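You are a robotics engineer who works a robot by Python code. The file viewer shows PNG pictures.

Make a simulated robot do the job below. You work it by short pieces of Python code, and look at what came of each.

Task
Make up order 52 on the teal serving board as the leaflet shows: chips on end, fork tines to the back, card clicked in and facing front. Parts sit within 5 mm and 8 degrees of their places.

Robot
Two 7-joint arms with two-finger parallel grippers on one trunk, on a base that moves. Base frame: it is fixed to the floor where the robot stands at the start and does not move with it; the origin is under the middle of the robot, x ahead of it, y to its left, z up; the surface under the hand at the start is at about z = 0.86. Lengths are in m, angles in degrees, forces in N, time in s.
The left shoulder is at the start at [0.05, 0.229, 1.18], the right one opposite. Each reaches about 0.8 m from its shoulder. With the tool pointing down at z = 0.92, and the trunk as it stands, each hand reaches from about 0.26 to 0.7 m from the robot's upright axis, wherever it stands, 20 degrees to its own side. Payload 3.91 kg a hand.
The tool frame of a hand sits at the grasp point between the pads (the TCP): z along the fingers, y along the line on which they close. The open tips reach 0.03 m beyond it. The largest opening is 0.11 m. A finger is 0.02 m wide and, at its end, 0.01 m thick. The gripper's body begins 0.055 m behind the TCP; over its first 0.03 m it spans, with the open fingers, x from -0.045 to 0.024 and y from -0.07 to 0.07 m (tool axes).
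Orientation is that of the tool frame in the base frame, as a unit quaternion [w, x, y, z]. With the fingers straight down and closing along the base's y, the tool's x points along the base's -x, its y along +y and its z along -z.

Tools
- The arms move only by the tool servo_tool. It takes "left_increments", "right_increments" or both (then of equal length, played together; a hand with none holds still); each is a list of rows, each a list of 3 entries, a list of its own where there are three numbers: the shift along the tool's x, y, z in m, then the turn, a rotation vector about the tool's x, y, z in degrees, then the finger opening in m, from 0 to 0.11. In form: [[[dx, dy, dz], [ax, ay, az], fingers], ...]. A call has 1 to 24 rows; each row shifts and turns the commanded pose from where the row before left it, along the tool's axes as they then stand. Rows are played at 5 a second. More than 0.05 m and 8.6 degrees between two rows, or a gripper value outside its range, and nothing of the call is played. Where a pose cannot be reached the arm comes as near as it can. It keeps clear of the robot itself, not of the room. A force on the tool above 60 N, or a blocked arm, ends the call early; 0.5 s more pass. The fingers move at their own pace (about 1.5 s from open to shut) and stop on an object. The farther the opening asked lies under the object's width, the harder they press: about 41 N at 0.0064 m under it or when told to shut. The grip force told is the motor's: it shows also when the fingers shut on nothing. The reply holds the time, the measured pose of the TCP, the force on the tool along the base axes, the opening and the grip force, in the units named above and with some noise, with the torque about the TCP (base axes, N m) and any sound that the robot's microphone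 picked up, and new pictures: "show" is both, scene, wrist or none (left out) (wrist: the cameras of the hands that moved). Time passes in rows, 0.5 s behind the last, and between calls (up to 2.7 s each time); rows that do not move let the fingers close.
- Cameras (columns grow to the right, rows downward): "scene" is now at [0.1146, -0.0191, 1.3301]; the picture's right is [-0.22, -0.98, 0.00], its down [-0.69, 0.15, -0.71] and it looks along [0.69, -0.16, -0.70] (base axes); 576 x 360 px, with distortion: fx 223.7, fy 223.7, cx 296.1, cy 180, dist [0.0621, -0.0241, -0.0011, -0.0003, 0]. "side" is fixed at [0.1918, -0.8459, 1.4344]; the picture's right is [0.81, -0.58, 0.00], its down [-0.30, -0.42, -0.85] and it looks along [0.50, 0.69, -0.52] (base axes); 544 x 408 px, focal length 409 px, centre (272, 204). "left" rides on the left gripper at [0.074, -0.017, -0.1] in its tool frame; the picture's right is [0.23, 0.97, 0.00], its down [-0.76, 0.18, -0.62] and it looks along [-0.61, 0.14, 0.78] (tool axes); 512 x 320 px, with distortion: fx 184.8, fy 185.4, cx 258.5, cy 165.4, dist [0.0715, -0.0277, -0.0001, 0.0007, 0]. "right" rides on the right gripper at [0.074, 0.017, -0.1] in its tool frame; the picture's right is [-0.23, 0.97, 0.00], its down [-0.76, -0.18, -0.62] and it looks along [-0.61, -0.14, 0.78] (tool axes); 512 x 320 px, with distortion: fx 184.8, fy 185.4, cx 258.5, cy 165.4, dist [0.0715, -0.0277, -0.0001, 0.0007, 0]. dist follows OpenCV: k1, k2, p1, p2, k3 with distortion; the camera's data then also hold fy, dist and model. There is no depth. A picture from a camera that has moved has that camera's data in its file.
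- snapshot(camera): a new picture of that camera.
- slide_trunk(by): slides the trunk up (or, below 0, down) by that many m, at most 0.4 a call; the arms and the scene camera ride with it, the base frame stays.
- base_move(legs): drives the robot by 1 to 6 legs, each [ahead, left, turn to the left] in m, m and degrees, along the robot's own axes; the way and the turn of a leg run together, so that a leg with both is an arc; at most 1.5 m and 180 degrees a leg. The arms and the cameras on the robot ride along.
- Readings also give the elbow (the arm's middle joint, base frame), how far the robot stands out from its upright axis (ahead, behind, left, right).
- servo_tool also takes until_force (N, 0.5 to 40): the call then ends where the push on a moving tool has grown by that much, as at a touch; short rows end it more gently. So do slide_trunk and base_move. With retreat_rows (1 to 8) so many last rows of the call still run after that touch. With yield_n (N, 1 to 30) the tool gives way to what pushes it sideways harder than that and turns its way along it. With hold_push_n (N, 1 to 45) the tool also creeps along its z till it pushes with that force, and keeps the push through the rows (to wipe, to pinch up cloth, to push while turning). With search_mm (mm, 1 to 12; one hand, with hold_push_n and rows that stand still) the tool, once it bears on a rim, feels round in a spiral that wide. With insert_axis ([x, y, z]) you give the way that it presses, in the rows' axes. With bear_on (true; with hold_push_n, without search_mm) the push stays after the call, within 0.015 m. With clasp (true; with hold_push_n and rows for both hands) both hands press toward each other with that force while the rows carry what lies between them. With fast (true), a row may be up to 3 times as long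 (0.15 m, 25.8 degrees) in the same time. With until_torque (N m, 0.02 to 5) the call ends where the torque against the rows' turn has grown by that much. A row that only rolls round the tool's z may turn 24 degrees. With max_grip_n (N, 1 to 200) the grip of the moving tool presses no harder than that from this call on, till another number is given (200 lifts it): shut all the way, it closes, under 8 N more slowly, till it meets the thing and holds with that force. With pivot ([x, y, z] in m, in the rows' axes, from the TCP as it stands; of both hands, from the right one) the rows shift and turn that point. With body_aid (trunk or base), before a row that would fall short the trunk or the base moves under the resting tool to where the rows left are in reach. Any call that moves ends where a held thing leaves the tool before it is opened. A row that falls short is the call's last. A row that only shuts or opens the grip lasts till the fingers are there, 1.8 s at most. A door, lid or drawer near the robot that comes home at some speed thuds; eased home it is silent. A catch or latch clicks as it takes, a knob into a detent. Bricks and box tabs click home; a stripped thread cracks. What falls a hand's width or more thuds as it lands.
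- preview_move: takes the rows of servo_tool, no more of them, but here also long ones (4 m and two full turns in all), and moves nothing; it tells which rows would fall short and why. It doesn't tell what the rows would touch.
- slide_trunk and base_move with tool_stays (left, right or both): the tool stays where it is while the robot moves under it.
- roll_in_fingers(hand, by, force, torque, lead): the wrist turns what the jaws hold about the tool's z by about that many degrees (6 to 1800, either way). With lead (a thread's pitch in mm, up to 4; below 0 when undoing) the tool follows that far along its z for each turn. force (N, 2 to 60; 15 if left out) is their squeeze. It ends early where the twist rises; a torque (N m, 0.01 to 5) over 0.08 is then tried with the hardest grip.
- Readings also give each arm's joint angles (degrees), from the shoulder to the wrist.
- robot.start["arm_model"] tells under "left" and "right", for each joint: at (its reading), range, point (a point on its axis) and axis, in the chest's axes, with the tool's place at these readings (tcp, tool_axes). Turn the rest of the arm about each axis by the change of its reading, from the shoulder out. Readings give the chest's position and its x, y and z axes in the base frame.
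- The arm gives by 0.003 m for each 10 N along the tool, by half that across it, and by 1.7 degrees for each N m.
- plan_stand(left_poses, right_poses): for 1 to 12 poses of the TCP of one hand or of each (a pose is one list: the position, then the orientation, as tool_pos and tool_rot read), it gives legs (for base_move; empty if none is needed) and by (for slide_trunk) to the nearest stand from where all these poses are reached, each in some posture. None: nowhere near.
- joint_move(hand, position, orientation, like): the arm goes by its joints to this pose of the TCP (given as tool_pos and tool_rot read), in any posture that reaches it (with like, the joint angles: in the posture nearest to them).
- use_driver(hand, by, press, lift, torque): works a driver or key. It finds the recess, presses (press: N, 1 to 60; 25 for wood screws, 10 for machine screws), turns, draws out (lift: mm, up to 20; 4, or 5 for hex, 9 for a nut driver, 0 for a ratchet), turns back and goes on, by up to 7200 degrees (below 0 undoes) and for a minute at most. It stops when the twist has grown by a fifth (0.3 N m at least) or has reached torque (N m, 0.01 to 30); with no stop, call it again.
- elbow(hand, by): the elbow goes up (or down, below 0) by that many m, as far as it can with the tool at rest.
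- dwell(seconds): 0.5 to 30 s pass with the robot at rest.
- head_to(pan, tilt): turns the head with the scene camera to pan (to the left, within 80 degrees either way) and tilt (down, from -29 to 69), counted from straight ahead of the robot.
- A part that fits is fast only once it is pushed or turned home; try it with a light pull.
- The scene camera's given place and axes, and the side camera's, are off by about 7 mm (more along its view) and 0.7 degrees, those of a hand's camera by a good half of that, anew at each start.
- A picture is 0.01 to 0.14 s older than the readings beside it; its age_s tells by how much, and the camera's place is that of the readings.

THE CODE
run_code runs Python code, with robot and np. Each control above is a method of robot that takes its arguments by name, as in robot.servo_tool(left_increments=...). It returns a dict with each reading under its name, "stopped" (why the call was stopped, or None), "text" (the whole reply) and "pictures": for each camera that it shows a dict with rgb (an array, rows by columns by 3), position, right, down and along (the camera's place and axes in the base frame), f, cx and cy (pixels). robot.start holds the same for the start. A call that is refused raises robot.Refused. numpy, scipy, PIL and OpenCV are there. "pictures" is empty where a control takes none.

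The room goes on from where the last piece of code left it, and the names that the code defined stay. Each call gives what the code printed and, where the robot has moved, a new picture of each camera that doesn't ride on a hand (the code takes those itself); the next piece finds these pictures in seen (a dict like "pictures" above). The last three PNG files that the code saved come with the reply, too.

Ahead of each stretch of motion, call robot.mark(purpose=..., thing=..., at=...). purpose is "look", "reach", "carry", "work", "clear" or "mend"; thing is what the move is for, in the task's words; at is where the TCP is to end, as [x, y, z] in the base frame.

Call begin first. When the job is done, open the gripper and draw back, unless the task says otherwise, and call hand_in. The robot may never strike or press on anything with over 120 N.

Request:
begin()

```text
The code runs in /workdir/runs/start0.
time_s: 0.0
left_tool_pos: [0.4485, 0.1712, 1.1126]
left_tool_rot: [0.0, 0.0, 1.0, 0.0]
left_wrist_force: [-0.9, 0.2, -0.3]
left_ft_torque: [0.0, -0.01, 0.01]
left_width: 0.1098
left_gripper_force: 0.1
left_joint angles: [94.0, 39.7, -72.9, 100.3, -83.1, 108.7, -117.7]
left_elbow: [0.2976, 0.4134, 1.2051]
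right_tool_pos: [0.3184, -0.1495, 1.1991]
right_tool_rot: [0.0, 0.0, 1.0, 0.0]
right_wrist_force: [0.5, -1.0, -0.4]
right_ft_torque: [-0.04, 0.0, 0.01]
right_width: 0.11
right_gripper_force: 0.1
right_joint angles: [106.6, 40.9, -65.2, 117.8, 120.0, -113.8, 86.1]
right_elbow: [0.2824, -0.4162, 1.2584]
trunk travel left (down, up): [-0.4, 0.103]
robot x, y, heading: [0.002, -0.0025, 0.1]
stands out: [0.495, 0.295, 0.481, 0.487]
chest position: [-0.0016, -0.0005, 1.1799]
chest axes: [[1.0, 0.0, 0.0], [0.0, 1.0, 0.0], [0.0, 0.0, 1.0]]
head pan, tilt: [-12.6, 44.6]
at 0 s; pictures: scene, side
```

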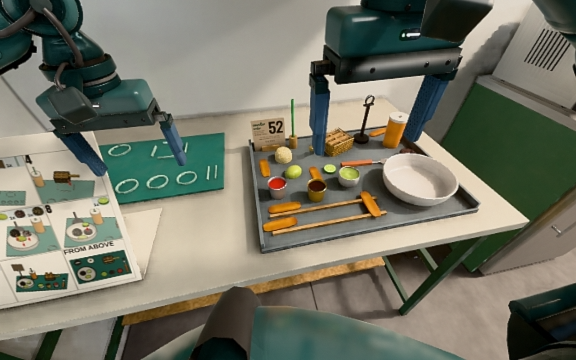

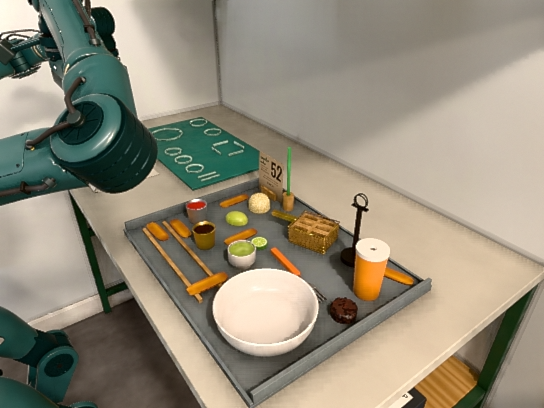

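```python
from PIL import Image
import cv2, json
print(robot.start.keys())
def save(p,name,scale=2):
    im=Image.fromarray(p['rgb']); im=im.resize((im.width*scale,im.height*scale),Image.LANCZOS); im.save(name)
P={}
for c in ['scene','side','left','right']:
    r=robot.snapshot(camera=c)
    P[c]=r['pictures'][c]
    print(c,{k:v for k,v in P[c].items() if k!='rgb'})
print(r['text'])
save(P['scene'],'scene.png',3); save(P['left'],'left.png',3); save(P['right'],'right.png',3)
print(robot.start['arm_model'])
```

```text
dict_keys(['stopped', 'text', 'time_s', 'left_tool_pos', 'left_tool_rot', 'left_wrist_force', 'left_ft_torque', 'left_width', 'left_gripper_force', 'left_joint angles', 'left_elbow', 'right_tool_pos', 'right_tool_rot', 'right_wrist_force', 'right_ft_torque', 'right_width', 'right_gripper_force', 'right_joint angles', 'right_elbow', 'trunk travel left (down, up)', 'robot x, y, heading', 'stands out', 'chest position', 'chest axes', 'head pan, tilt', 'pictures', 'arm_model'])
scene {'position': array([ 0.1146, -0.0191,  1.3301]), 'right': array([-0.2186, -0.9758,  0.    ]), 'down': array([-0.6853,  0.1535, -0.7119]), 'along': array([ 0.6947, -0.1556, -0.7022]), 'f': 223.7, 'cx': 296.1, 'cy': 180.0, 'fy': 223.7, 'dist': array([ 0.0621, -0.0241, -0.0011, -0.0003,  0.    ]), 'model': 'radial', 'age_s': 0.028}
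side {'position': array([ 0.1918, -0.8459,  1.4344]), 'right': array([ 0.811, -0.585,  0.   ]), 'down': array([-0.3045, -0.4221, -0.8539]), 'along': array([ 0.4996,  0.6925, -0.5204]), 'f': 409.0, 'cx': 272.0, 'cy': 204.0, 'age_s': 0.046}
left {'position': array([0.3757, 0.1529, 1.2131]), 'right': array([-2.274e-01,  9.738e-01,  3.000e-04]), 'down': array([0.7624, 0.1778, 0.6223]), 'along': array([ 0.6059,  0.1417, -0.7829]), 'f': 184.8, 'cx': 258.5, 'cy': 165.4, 'fy': 185.4, 'dist': array([ 0.0715, -0.0277, -0.0001,  0.0007,  0.    ]), 'model': 'radial', 'age_s': 0.027}
right {'position': array([ 0.244 , -0.1337,  1.2981]), 'right': array([ 2.271e-01,  9.738e-01, -3.000e-04]), 'down': array([ 0.7623, -0.1777,  0.6224]), 'along': array([ 0.6061, -0.1415, -0.7827]), 'f': 184.8, 'cx': 258.5, 'cy': 165.4, 'fy': 185.4, 'dist': array([ 0.0715, -0.0277, -0.0001,  0.0007,  0.    ]), 'model': 'radial', 'age_s': 0.032}
taken
{'left': {'at': [94.04, 39.69, -72.91, 100.34, -83.1, 108.71, -117.74], 'range': [[-66.0, 170.0], [-23.0, 147.0], [-147.0, 147.0], [2.0, 144.0], [-164.0, 164.0], [-115.0, 115.0], [-172.0, 172.0]], 'point': [[0.05, 0.1646, 0.0], [0.05, 0.229, 0.0], [0.1214, 0.2884, 0.005], [0.2997, 0.4123, 0.0235], [0.3593, 0.3417, 0.0566], [0.4492, 0.1707, 0.1221], [0.4492, 0.1707, 0.0671]], 'axis': [[0.0, -1.0, 0.0], [-0.0705, 0.0, 0.9975], [-0.7676, -0.6386, -0.0542], [0.2546, -0.2261, -0.9402], [-0.4409, 0.8382, -0.3209], [0.885, 0.4655, -0.0001], [0.0, 0.0002, 1.0]], 'slides': [False, False, False, False, False, False, False], 'tcp': [0.4492, 0.1707, -0.0679], 'tool_axes': [[-1.0, 0.0, 0.0], [0.0, 1.0, -0.0002], [0.0, -0.0002, -1.0]]}, 'right': {'at': [106.58, 40.93, -65.25, 117.77, 119.97, -113.84, 86.15], 'range': [[-66.0, 170.0], [-23.0, 147.0], [-147.0, 147.0], [2.0,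 144.0], [-164.0, 164.0], [-115.0, 115.0], [-172.0, 172.0]], 'point': [[0.05, -0.1646, 0.0], [0.05, -0.229, 0.0], [0.1173, -0.2899, 0.0201], [0.2835, -0.4184, 0.0783], [0.3064, -0.336, 0.1263], [0.3189, -0.1499, 0.2089], [0.3189, -0.1498, 0.1539]], 'axis': [[0.0, -1.0, 0.0], [0.2854, 0.0, -0.9584], [0.7241, -0.6551, 0.2156], [-0.522, -0.3164, 0.7921], [0.0614, 0.9123, 0.4049], [0.9977, -0.0672, 0.0001], [0.0001, 0.0007, -1.0]], 'slides': [False, False, False, False, False, False, False], 'tcp': [0.319, -0.1497, 0.0189], 'tool_axes': [[-1.0, 0.0, -0.0001], [0.0, 1.0, 0.0007], [0.0001, 0.0007, -1.0]]}}
at 0 s; pictures: scene.png, left.png, right.png
```

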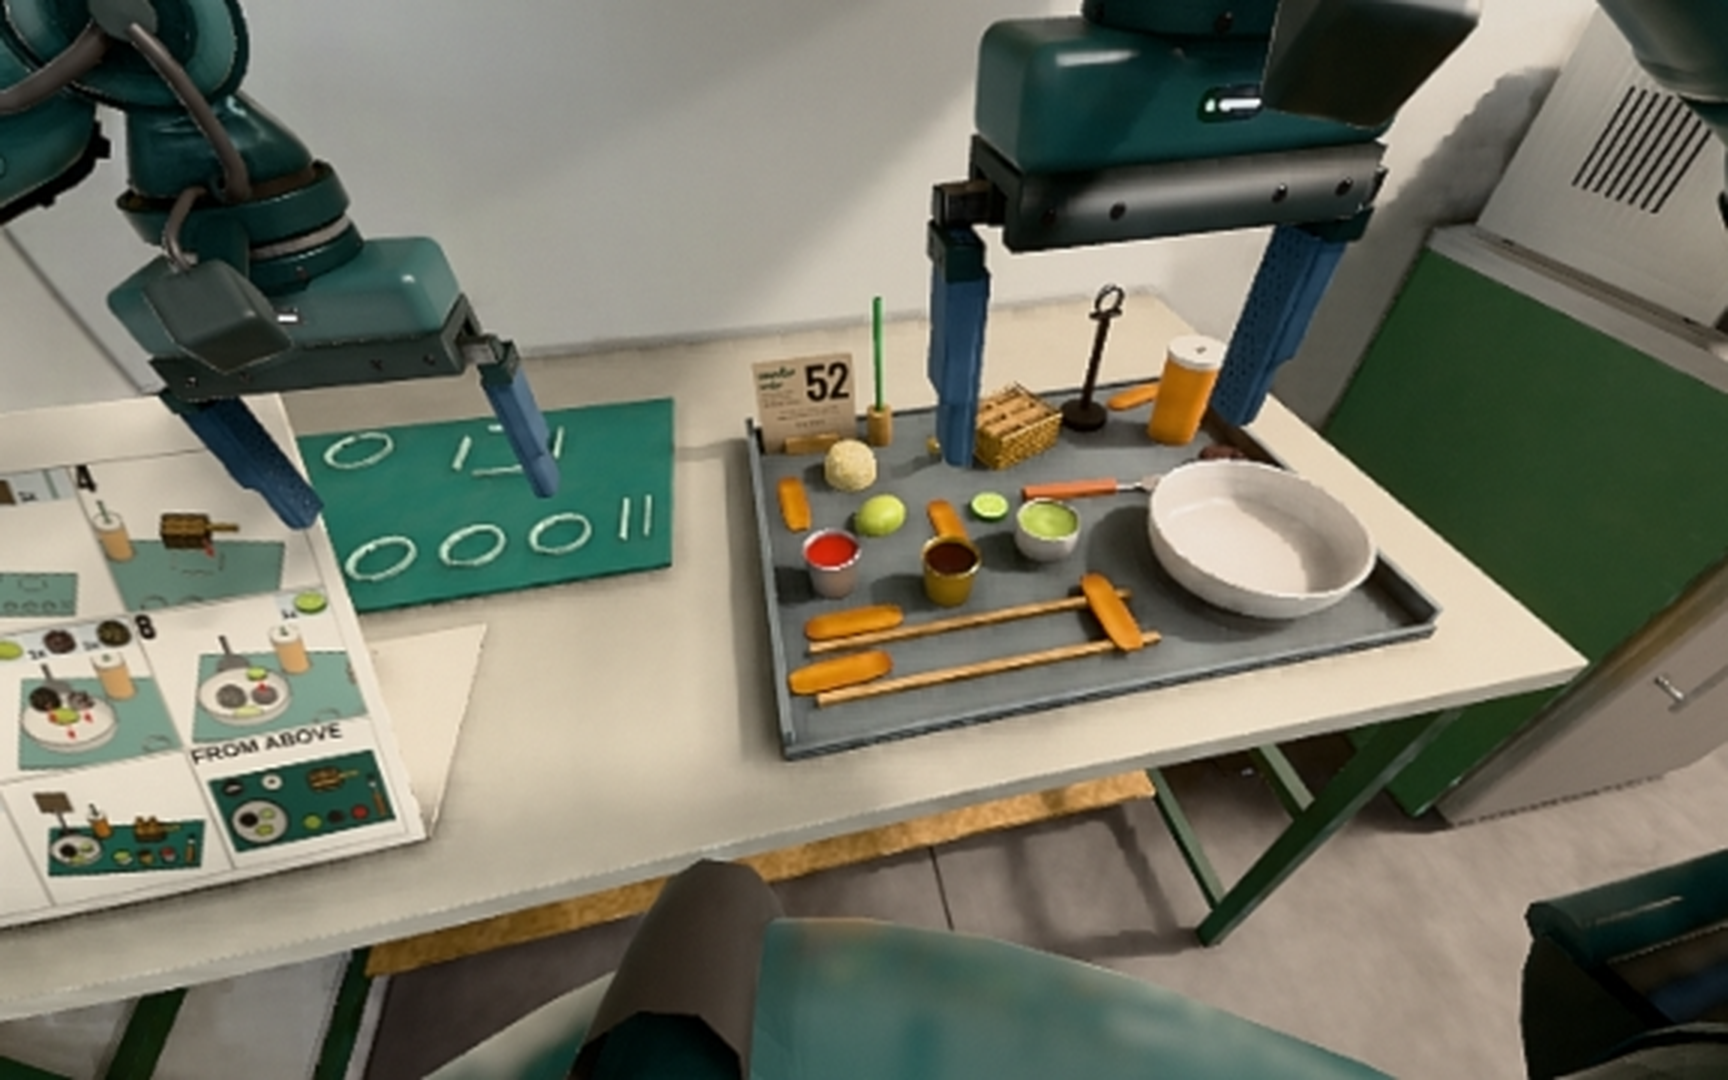

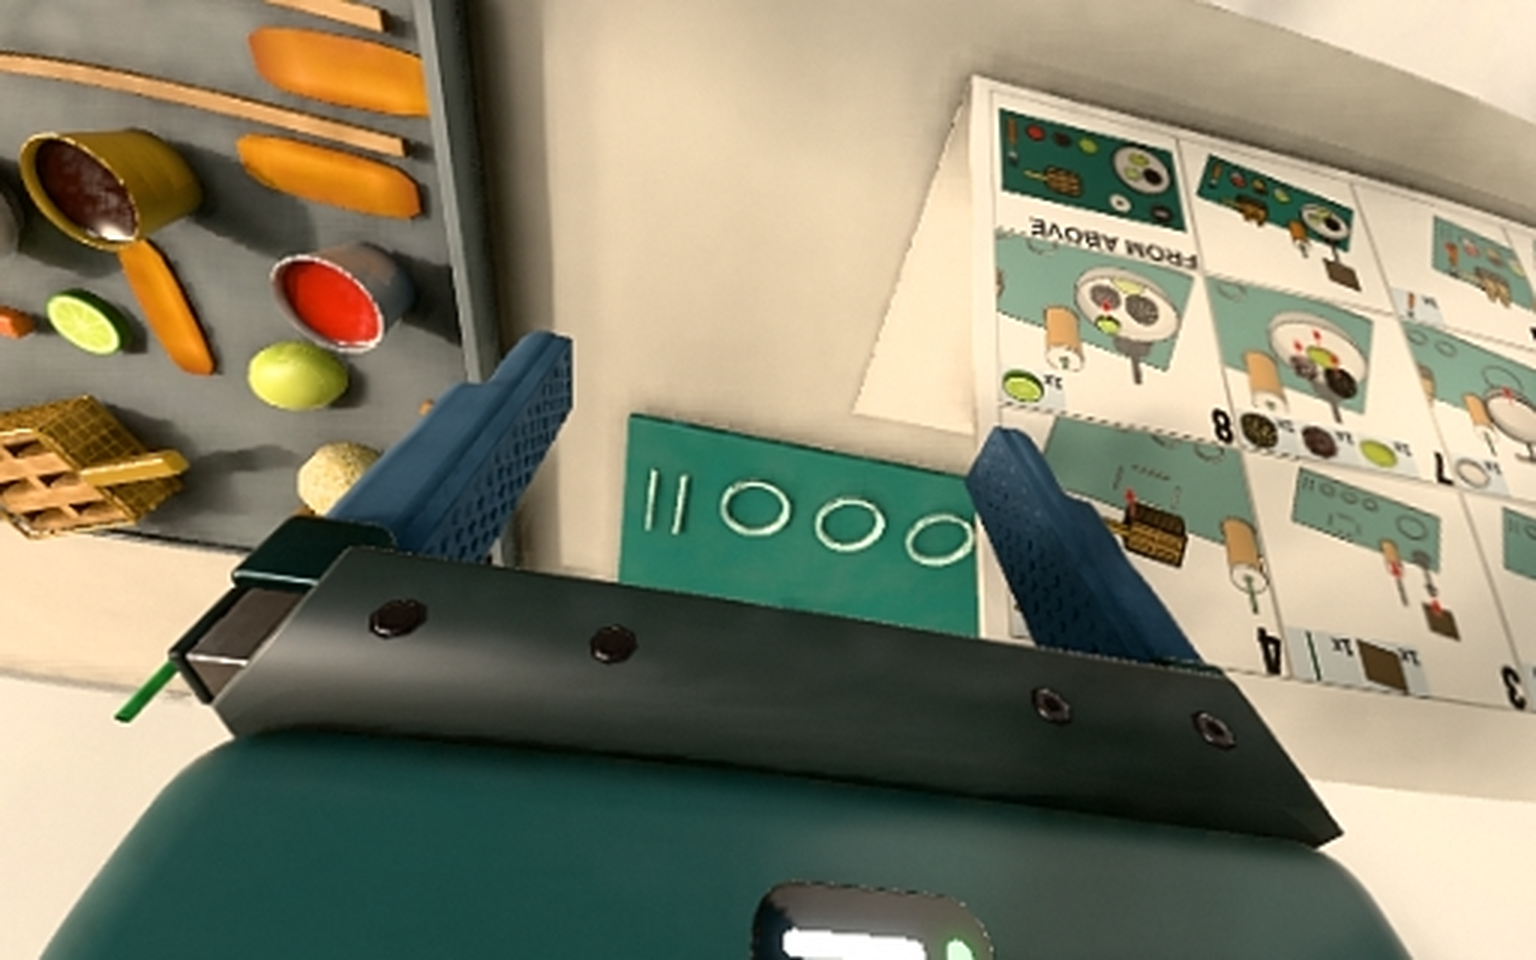

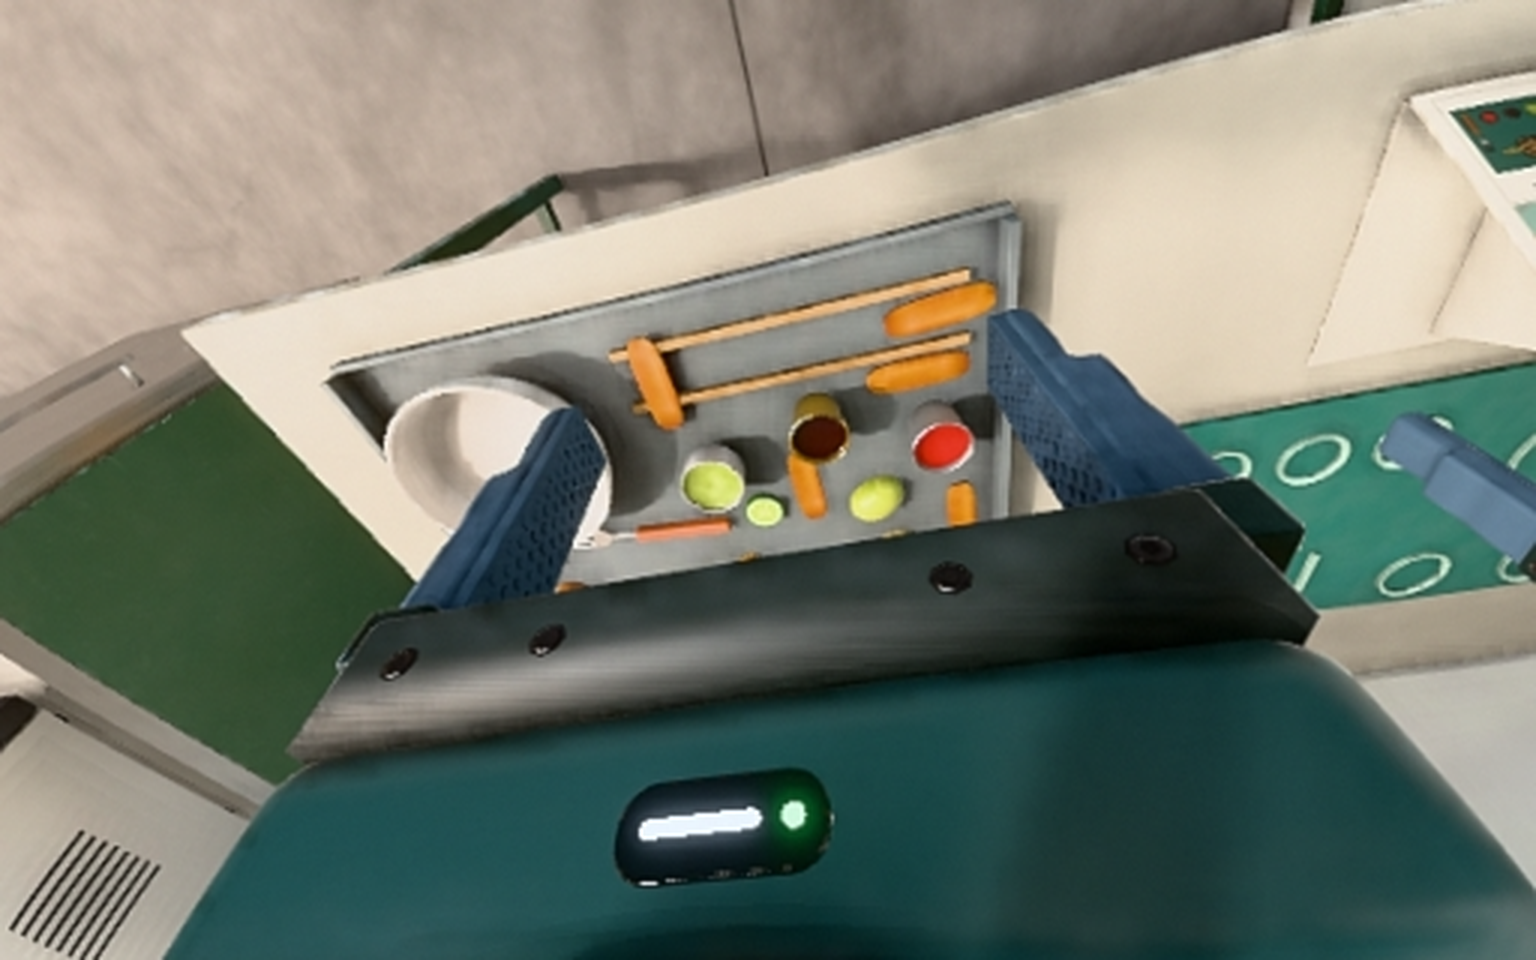

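```python
robot.mark(purpose="look", thing="leaflet", at=[0.4485,0.1712,1.1126])
r=robot.head_to(pan=52,tilt=42)
print(r['text'])
P['leaf']=r['pictures']['scene']
save(P['leaf'],'leaf.png',3)
```

```text
time_s: 1.8
left_tool_pos: [0.4485, 0.1712, 1.1126]
left_tool_rot: [0.0, 0.0, 1.0, 0.0]
left_wrist_force: [0.4, -0.3, 0.4]
left_ft_torque: [0.0, 0.02, -0.01]
left_width: 0.1098
left_gripper_force: 0.1
left_joint angles: [94.0, 39.7, -72.9, 100.3, -83.1, 108.7, -117.7]
left_elbow: [0.2976, 0.4134, 1.2051]
right_tool_pos: [0.3184, -0.1495, 1.1991]
right_tool_rot: [0.0, 0.0, 1.0, 0.0]
right_wrist_force: [0.4, 0.1, -0.1]
right_ft_torque: [0.0, -0.01, 0.0]
right_width: 0.11
right_gripper_force: 0.1
right_joint angles: [106.6, 40.9, -65.2, 117.8, 120.0, -113.8, 86.1]
right_elbow: [0.2824, -0.4162, 1.2584]
trunk travel left (down, up): [-0.4, 0.103]
robot x, y, heading: [0.002, -0.0025, 0.1]
stands out: [0.495, 0.295, 0.481, 0.487]
chest position: [-0.0016, -0.0005, 1.1799]
chest axes: [[1.0, 0.0, 0.0], [0.0, 1.0, 0.0], [0.0, 0.0, 1.0]]
head pan, tilt: [51.9, 42.1]
at 2 s; pictures: scene, side, leaf.png
```

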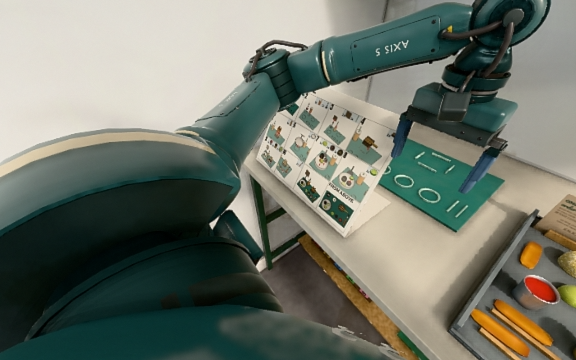

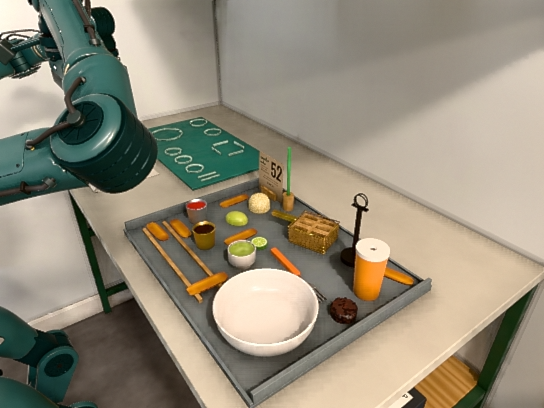

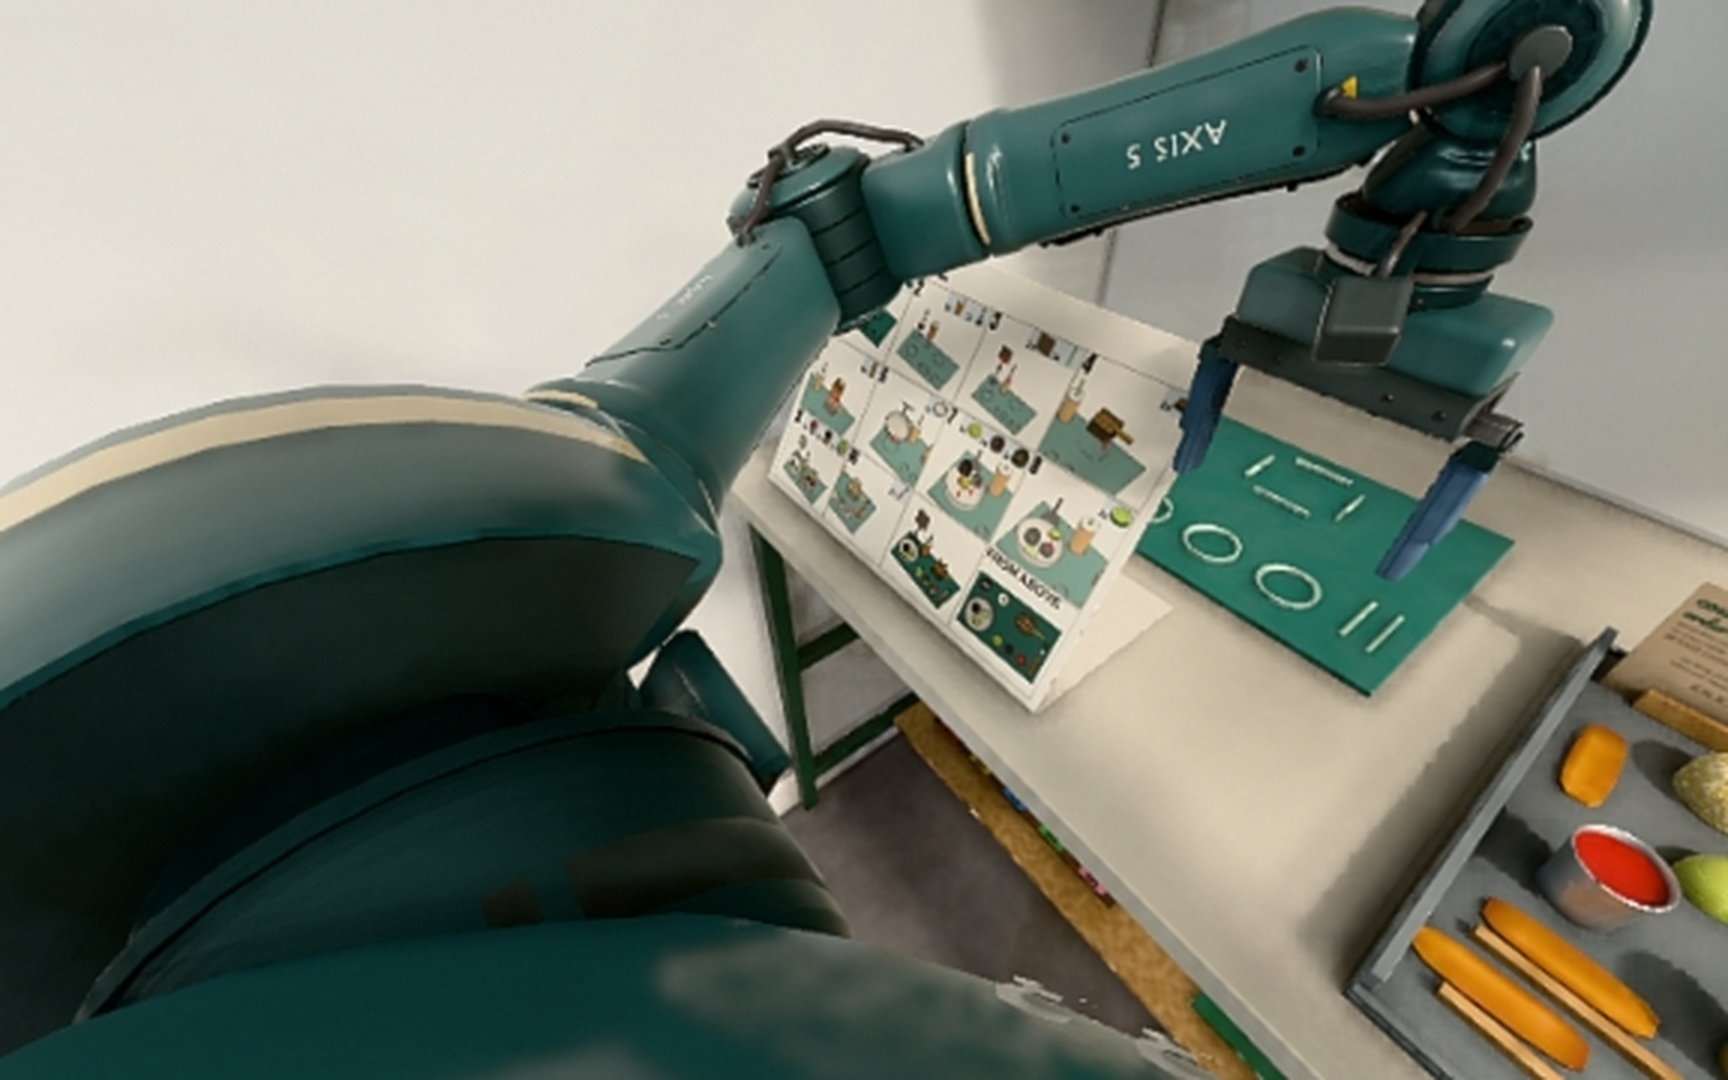

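```python
open('/workdir/h.py','w').write('''
import numpy as np, cv2
from PIL import Image, ImageDraw
from scipy.spatial.transform import Rotation as Rot, Slerp
from scipy.optimize import least_squares
def KD(p):
    K=np.array([[p['f'],0,p['cx']],[0,p.get('fy',p['f']),p['cy']],[0,0,1.]])
    D=np.array(p.get('dist',np.zeros(5)),float)
    return K,D
def RC(p):
    R=np.array([p['right'],p['down'],p['along']],float)
    u,s,vt=np.linalg.svd(R); return u@vt
def ray(p,u,v):
    K,D=KD(p)
    q=cv2.undistortPointsIter(np.array([[[u,v]]],float),K,D,None,None,(3,100,1e-9))[0,0]
    d=RC(p).T@np.array([q[0],q[1],1.]); return np.array(p['position'],float),d/np.linalg.norm(d)
def onz(p,u,v,z):
    o,d=ray(p,u,v); return o+d*(z-o[2])/d[2]
def proj(p,X):
    X=np.atleast_2d(np.array(X,float)); K,D=KD(p)
    c=(X-p['position'])@RC(p).T
    x=c[:,0]/c[:,2]; y=c[:,1]/c[:,2]; r2=np.minimum(x*x+y*y,2.9)
    k=1+D[0]*r2+D[1]*r2*r2+D[4]*r2**3
    xd=x*k+2*D[2]*x*y+D[3]*(r2+2*x*x); yd=y*k+D[2]*(r2+2*y*y)+2*D[3]*x*y
    out=np.c_[K[0,0]*xd+K[0,2],K[1,1]*yd+K[1,2]]
    out[c[:,2]<=0]=-1e4
    return out
def tri(obs):
    A=np.zeros((3,3));b=np.zeros(3)
    for p,u,v in obs:
        o,d=ray(p,u,v); M=np.eye(3)-np.outer(d,d); A+=M;b+=M@o
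    X=np.linalg.solve(A,b)
    res=[np.linalg.norm(np.cross(X-ray(p,u,v)[0],ray(p,u,v)[1])) for p,u,v in obs]
    return X,np.round(res,4)
def warp(p,O,ex,ey,W,H,res):
    # picture of the plane O+ex*col*res+ey*row*res
    jj,ii=np.meshgrid(np.arange(W),np.arange(H))
    X=np.array(O)+jj.reshape(-1,1)*res*np.array(ex)+ii.reshape(-1,1)*res*np.array(ey)
    uv=proj(p,X).astype(np.float32)
    return cv2.remap(p['rgb'],uv[:,0].reshape(H,W),uv[:,1].reshape(H,W),cv2.INTER_CUBIC)
def top(p,x0,x1,y0,y1,z,res=0.0005,grid=0.05,name=None):
    W=int(round((y1-y0)/res));H=int(round((x1-x0)/res))
    im=Image.fromarray(warp(p,[x1,y1,z],[0,-1,0],[-1,0,0],W,H,res))
    d=ImageDraw.Draw(im,'RGBA')
    if grid:
        for x in np.arange(np.ceil(x0/grid-1e-6)*grid,x1+1e-6,grid):
            r=(x1-x)/res; d.line([(0,r),(W,r)],fill=(255,255,0,70)); d.text((2,r+1),'%.3f'%x,fill=(255,0,255,255))
        for y in np.arange(np.ceil(y0/grid-1e-6)*grid,y1+1e-6,grid):
            c=(y1-y)/res; d.line([(c,0),(c,H)],fill=(255,255,0,70)); d.text((c+2,12),'%.3f'%y,fill=(255,0,255,255))
    if name: im.save(name)
    return im
def crop(p,u0,v0,u1,v1,s=6,name=None,step=10,pts=None,lines=None,gamma=1.0):
    a=p['rgb'] if isinstance(p,dict) else p
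    a=a[v0:v1,u0:u1]
    if gamma!=1.0: a=(255*(a/255.)**gamma).astype(np.uint8)
    im=Image.fromarray(cv2.resize(np.ascontiguousarray(a),None,fx=s,fy=s,interpolation=cv2.INTER_CUBIC))
    d=ImageDraw.Draw(im,'RGBA')
    if step:
        for u in range(-(-u0//step)*step,u1,step):
            c=(u-u0+.5)*s; d.line([(c,0),(c,8)],fill=(255,0,255,255)); d.text((c+2,8),str(u),fill=(255,0,255,255))
            for v in range(-(-v0//step)*step,v1,step):
                r=(v-v0+.5)*s; d.ellipse([c-1,r-1,c+1,r+1],fill=(0,255,255,200))
        for v in range(-(-v0//step)*step,v1,step):
            r=(v-v0+.5)*s; d.line([(0,r),(8,r)],fill=(255,0,255,255)); d.text((10,r-5),str(v),fill=(255,0,255,255))
    if pts is not None:
        for u,v in np.atleast_2d(pts):
            c=(u-u0+.5)*s; r=(v-v0+.5)*s; d.ellipse([c-1.5,r-1.5,c+1.5,r+1.5],fill=(255,0,0,255))
    if lines is not None:
        for L in lines:
            d.line([((u-u0+.5)*s,(v-v0+.5)*s) for u,v in L],fill=(0,0,255,200),width=1)
    if name: im.save(name)
    return im
def q2R(q): return Rot.from_quat([q[1],q[2],q[3],q[0]])
def R2q(R):
    x,y,z,w=R.as_quat(); return [w,x,y,z]
''')
exec(open('/workdir/h.py').read())
def avg(cam,n=6):
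    ps=[robot.snapshot(camera=cam)['pictures'][cam] for i in range(n)]
    p=dict(ps[-1]); p['rgb']=np.mean([q['rgb'].astype(float) for q in ps],0).round().astype(np.uint8); return p
# leaflet corners
br,res=tri([(P['scene'],425/3,838/3),(P['leaf'],1033/3,710/3),(P['left'],973/3,76/3)]);print(br,res)
print(onz(P['scene'],425/3,838/3,.86),onz(P['leaf'],1033/3,710/3,.86),onz(P['left'],973/3,76/3,.86))
print('base back',tri([(P['scene'],487/3,624/3),(P['leaf'],1172/3,607/3),(P['left'],853/3,413/3),(P['right'],1309/3,363/3)]))
print('bl',onz(P['leaf'],768/3,478/3,.86))
print('board fr',tri([(P['scene'],672/3,565/3),(P['leaf'],1371/3,692/3),(P['left'],631/3,414/3),(P['side'],192,188.5)]))
print('board br',tri([(P['scene'],673/3,399/3),(P['leaf'],1513/3,542/3)]),onz(P['scene'],673/3,399/3,.87))
print('4', tri([(P['scene'],86/3,478/3),(P['leaf'],1089/3,362/3),(P['left'],1270/3,650/3)]))
print('8', tri([(P['scene'],146/3,627/3),(P['leaf'],1036/3,465/3),(P['left'],1224/3,427/3)]))
P['side']=avg('side',8)
top(P['side'],0.3,0.85,-0.6,0.65,0.865,res=0.001,name='t1.png')
top(P['scene'],0.3,0.85,-0.6,0.65,0.865,res=0.001,name='t2.png')
crop(P['side'],110,100,450,408,4,'side.png',step=20)
```

```text
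[0.36903602 0.24654035 0.86279477] [0.0038 0.0029 0.0046]
[0.36837027 0.24394173 0.86      ] [0.37370023 0.24668445 0.86      ] [0.36757493 0.25186017 0.86      ]
base back (array([0.55862531, 0.24794694, 0.8565206 ]), array([0.0052, 0.0048, 0.0076, 0.0077]))
bl [0.36496647 0.65554087 0.86      ]
board fr (array([0.59164537, 0.09186017, 0.87101281]), array([0.0107, 0.0031, 0.0075, 0.0069]))
board br (array([0.89089342, 0.08693353, 0.8620759 ]), array([0.0056, 0.0056])) [0.86747802 0.08272586 0.87      ]
4 (array([0.49124746, 0.34246319, 1.09326648]), array([0.0056, 0.0017, 0.0047]))
8 (array([0.4517206 , 0.34632708, 1.0160468 ]), array([0.0053, 0.0011, 0.0063]))
at 2 s; pictures: t1.png, t2.png, side.png
```

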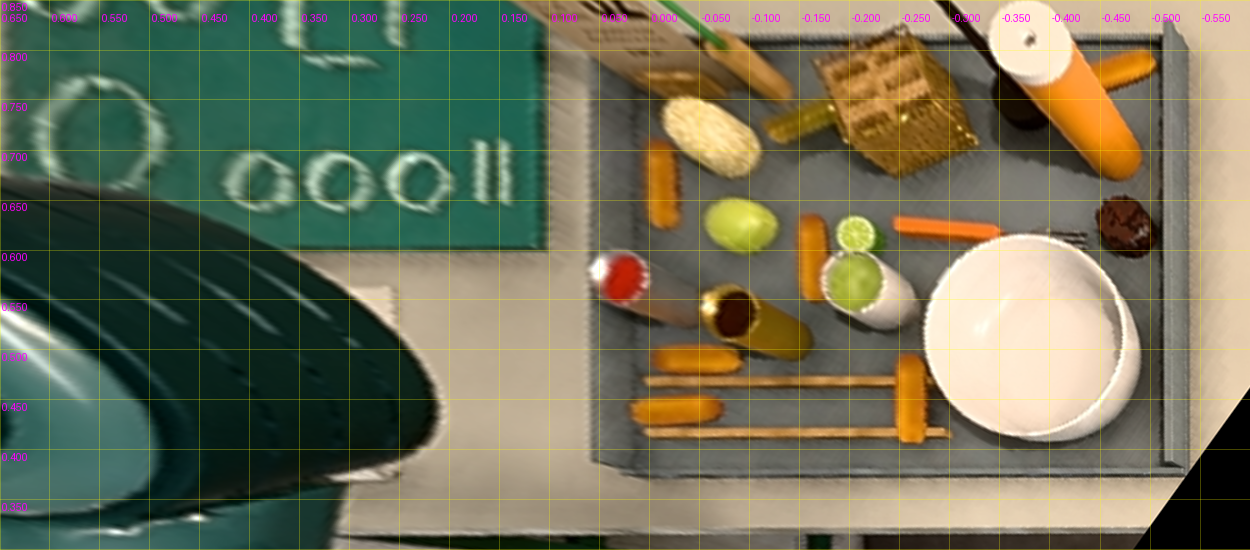

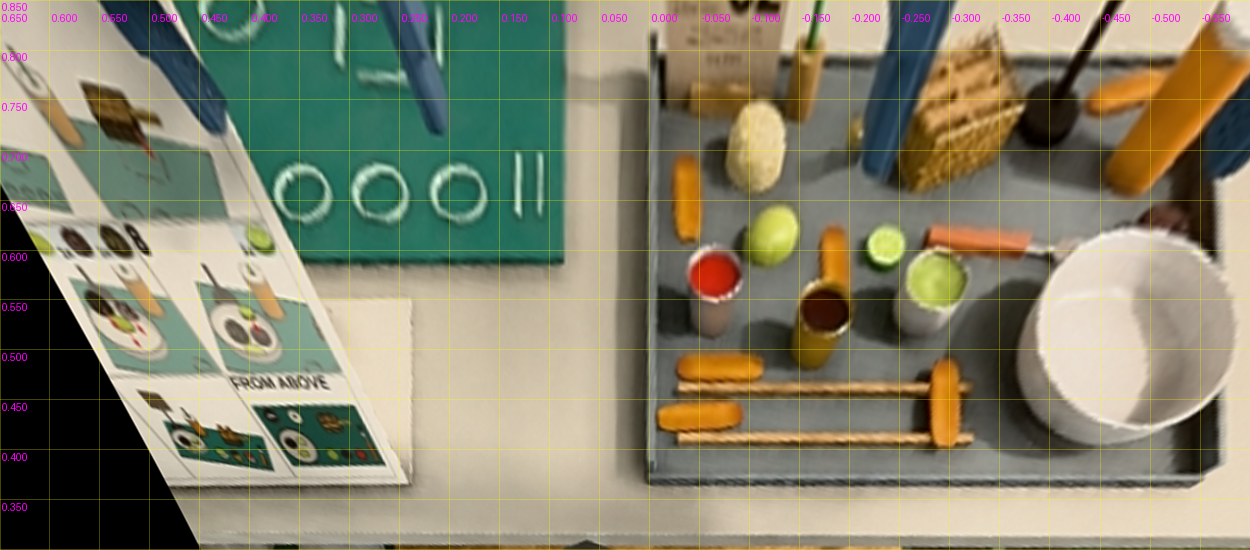

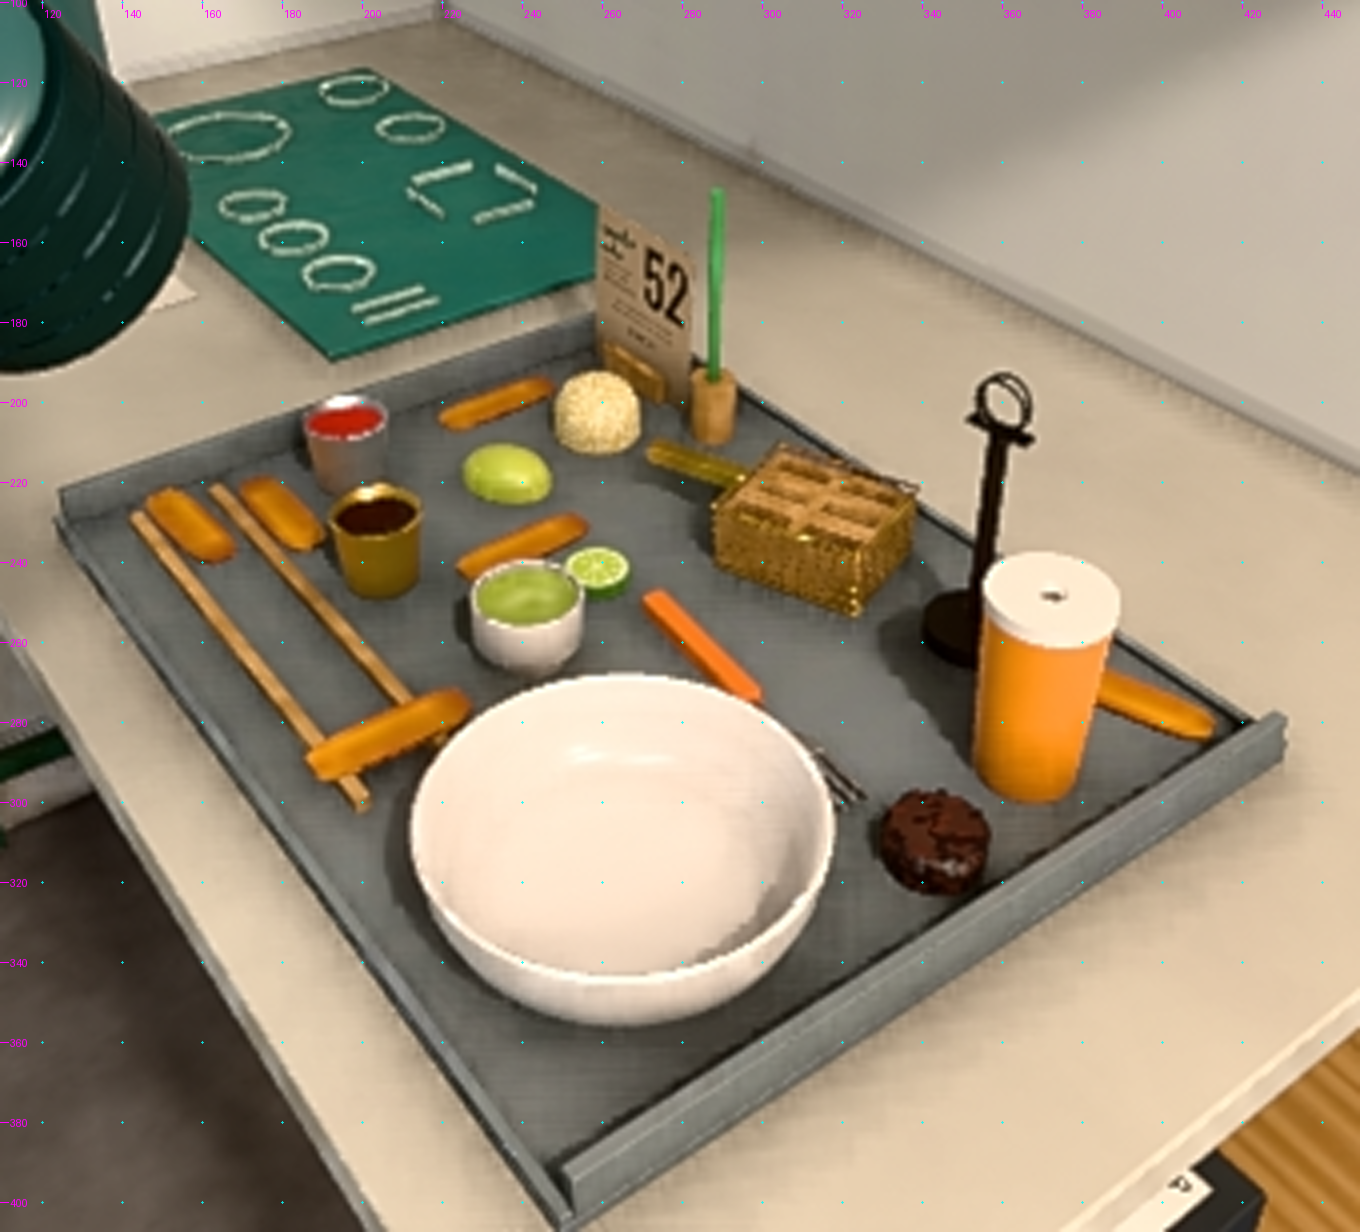

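```python
P['leaf']=avg('scene',8); P['left']=avg('left',8); P['right']=avg('right',8)
up=np.array([0.122,0,0.2305]); up/=np.linalg.norm(up)
B=np.array([0.369,0.67,0.863])
res=0.0003
for nm in ['leaf','left','scene']:
    im=warp(P[nm],B+up*0.35,[0,-1,0],-up,int(0.44/res),int(0.36/res),res)
    Image.fromarray(im).save('L_%s.png'%nm)
```

```text
at 2 s; pictures: L_leaf.png, L_left.png, L_scene.png
```

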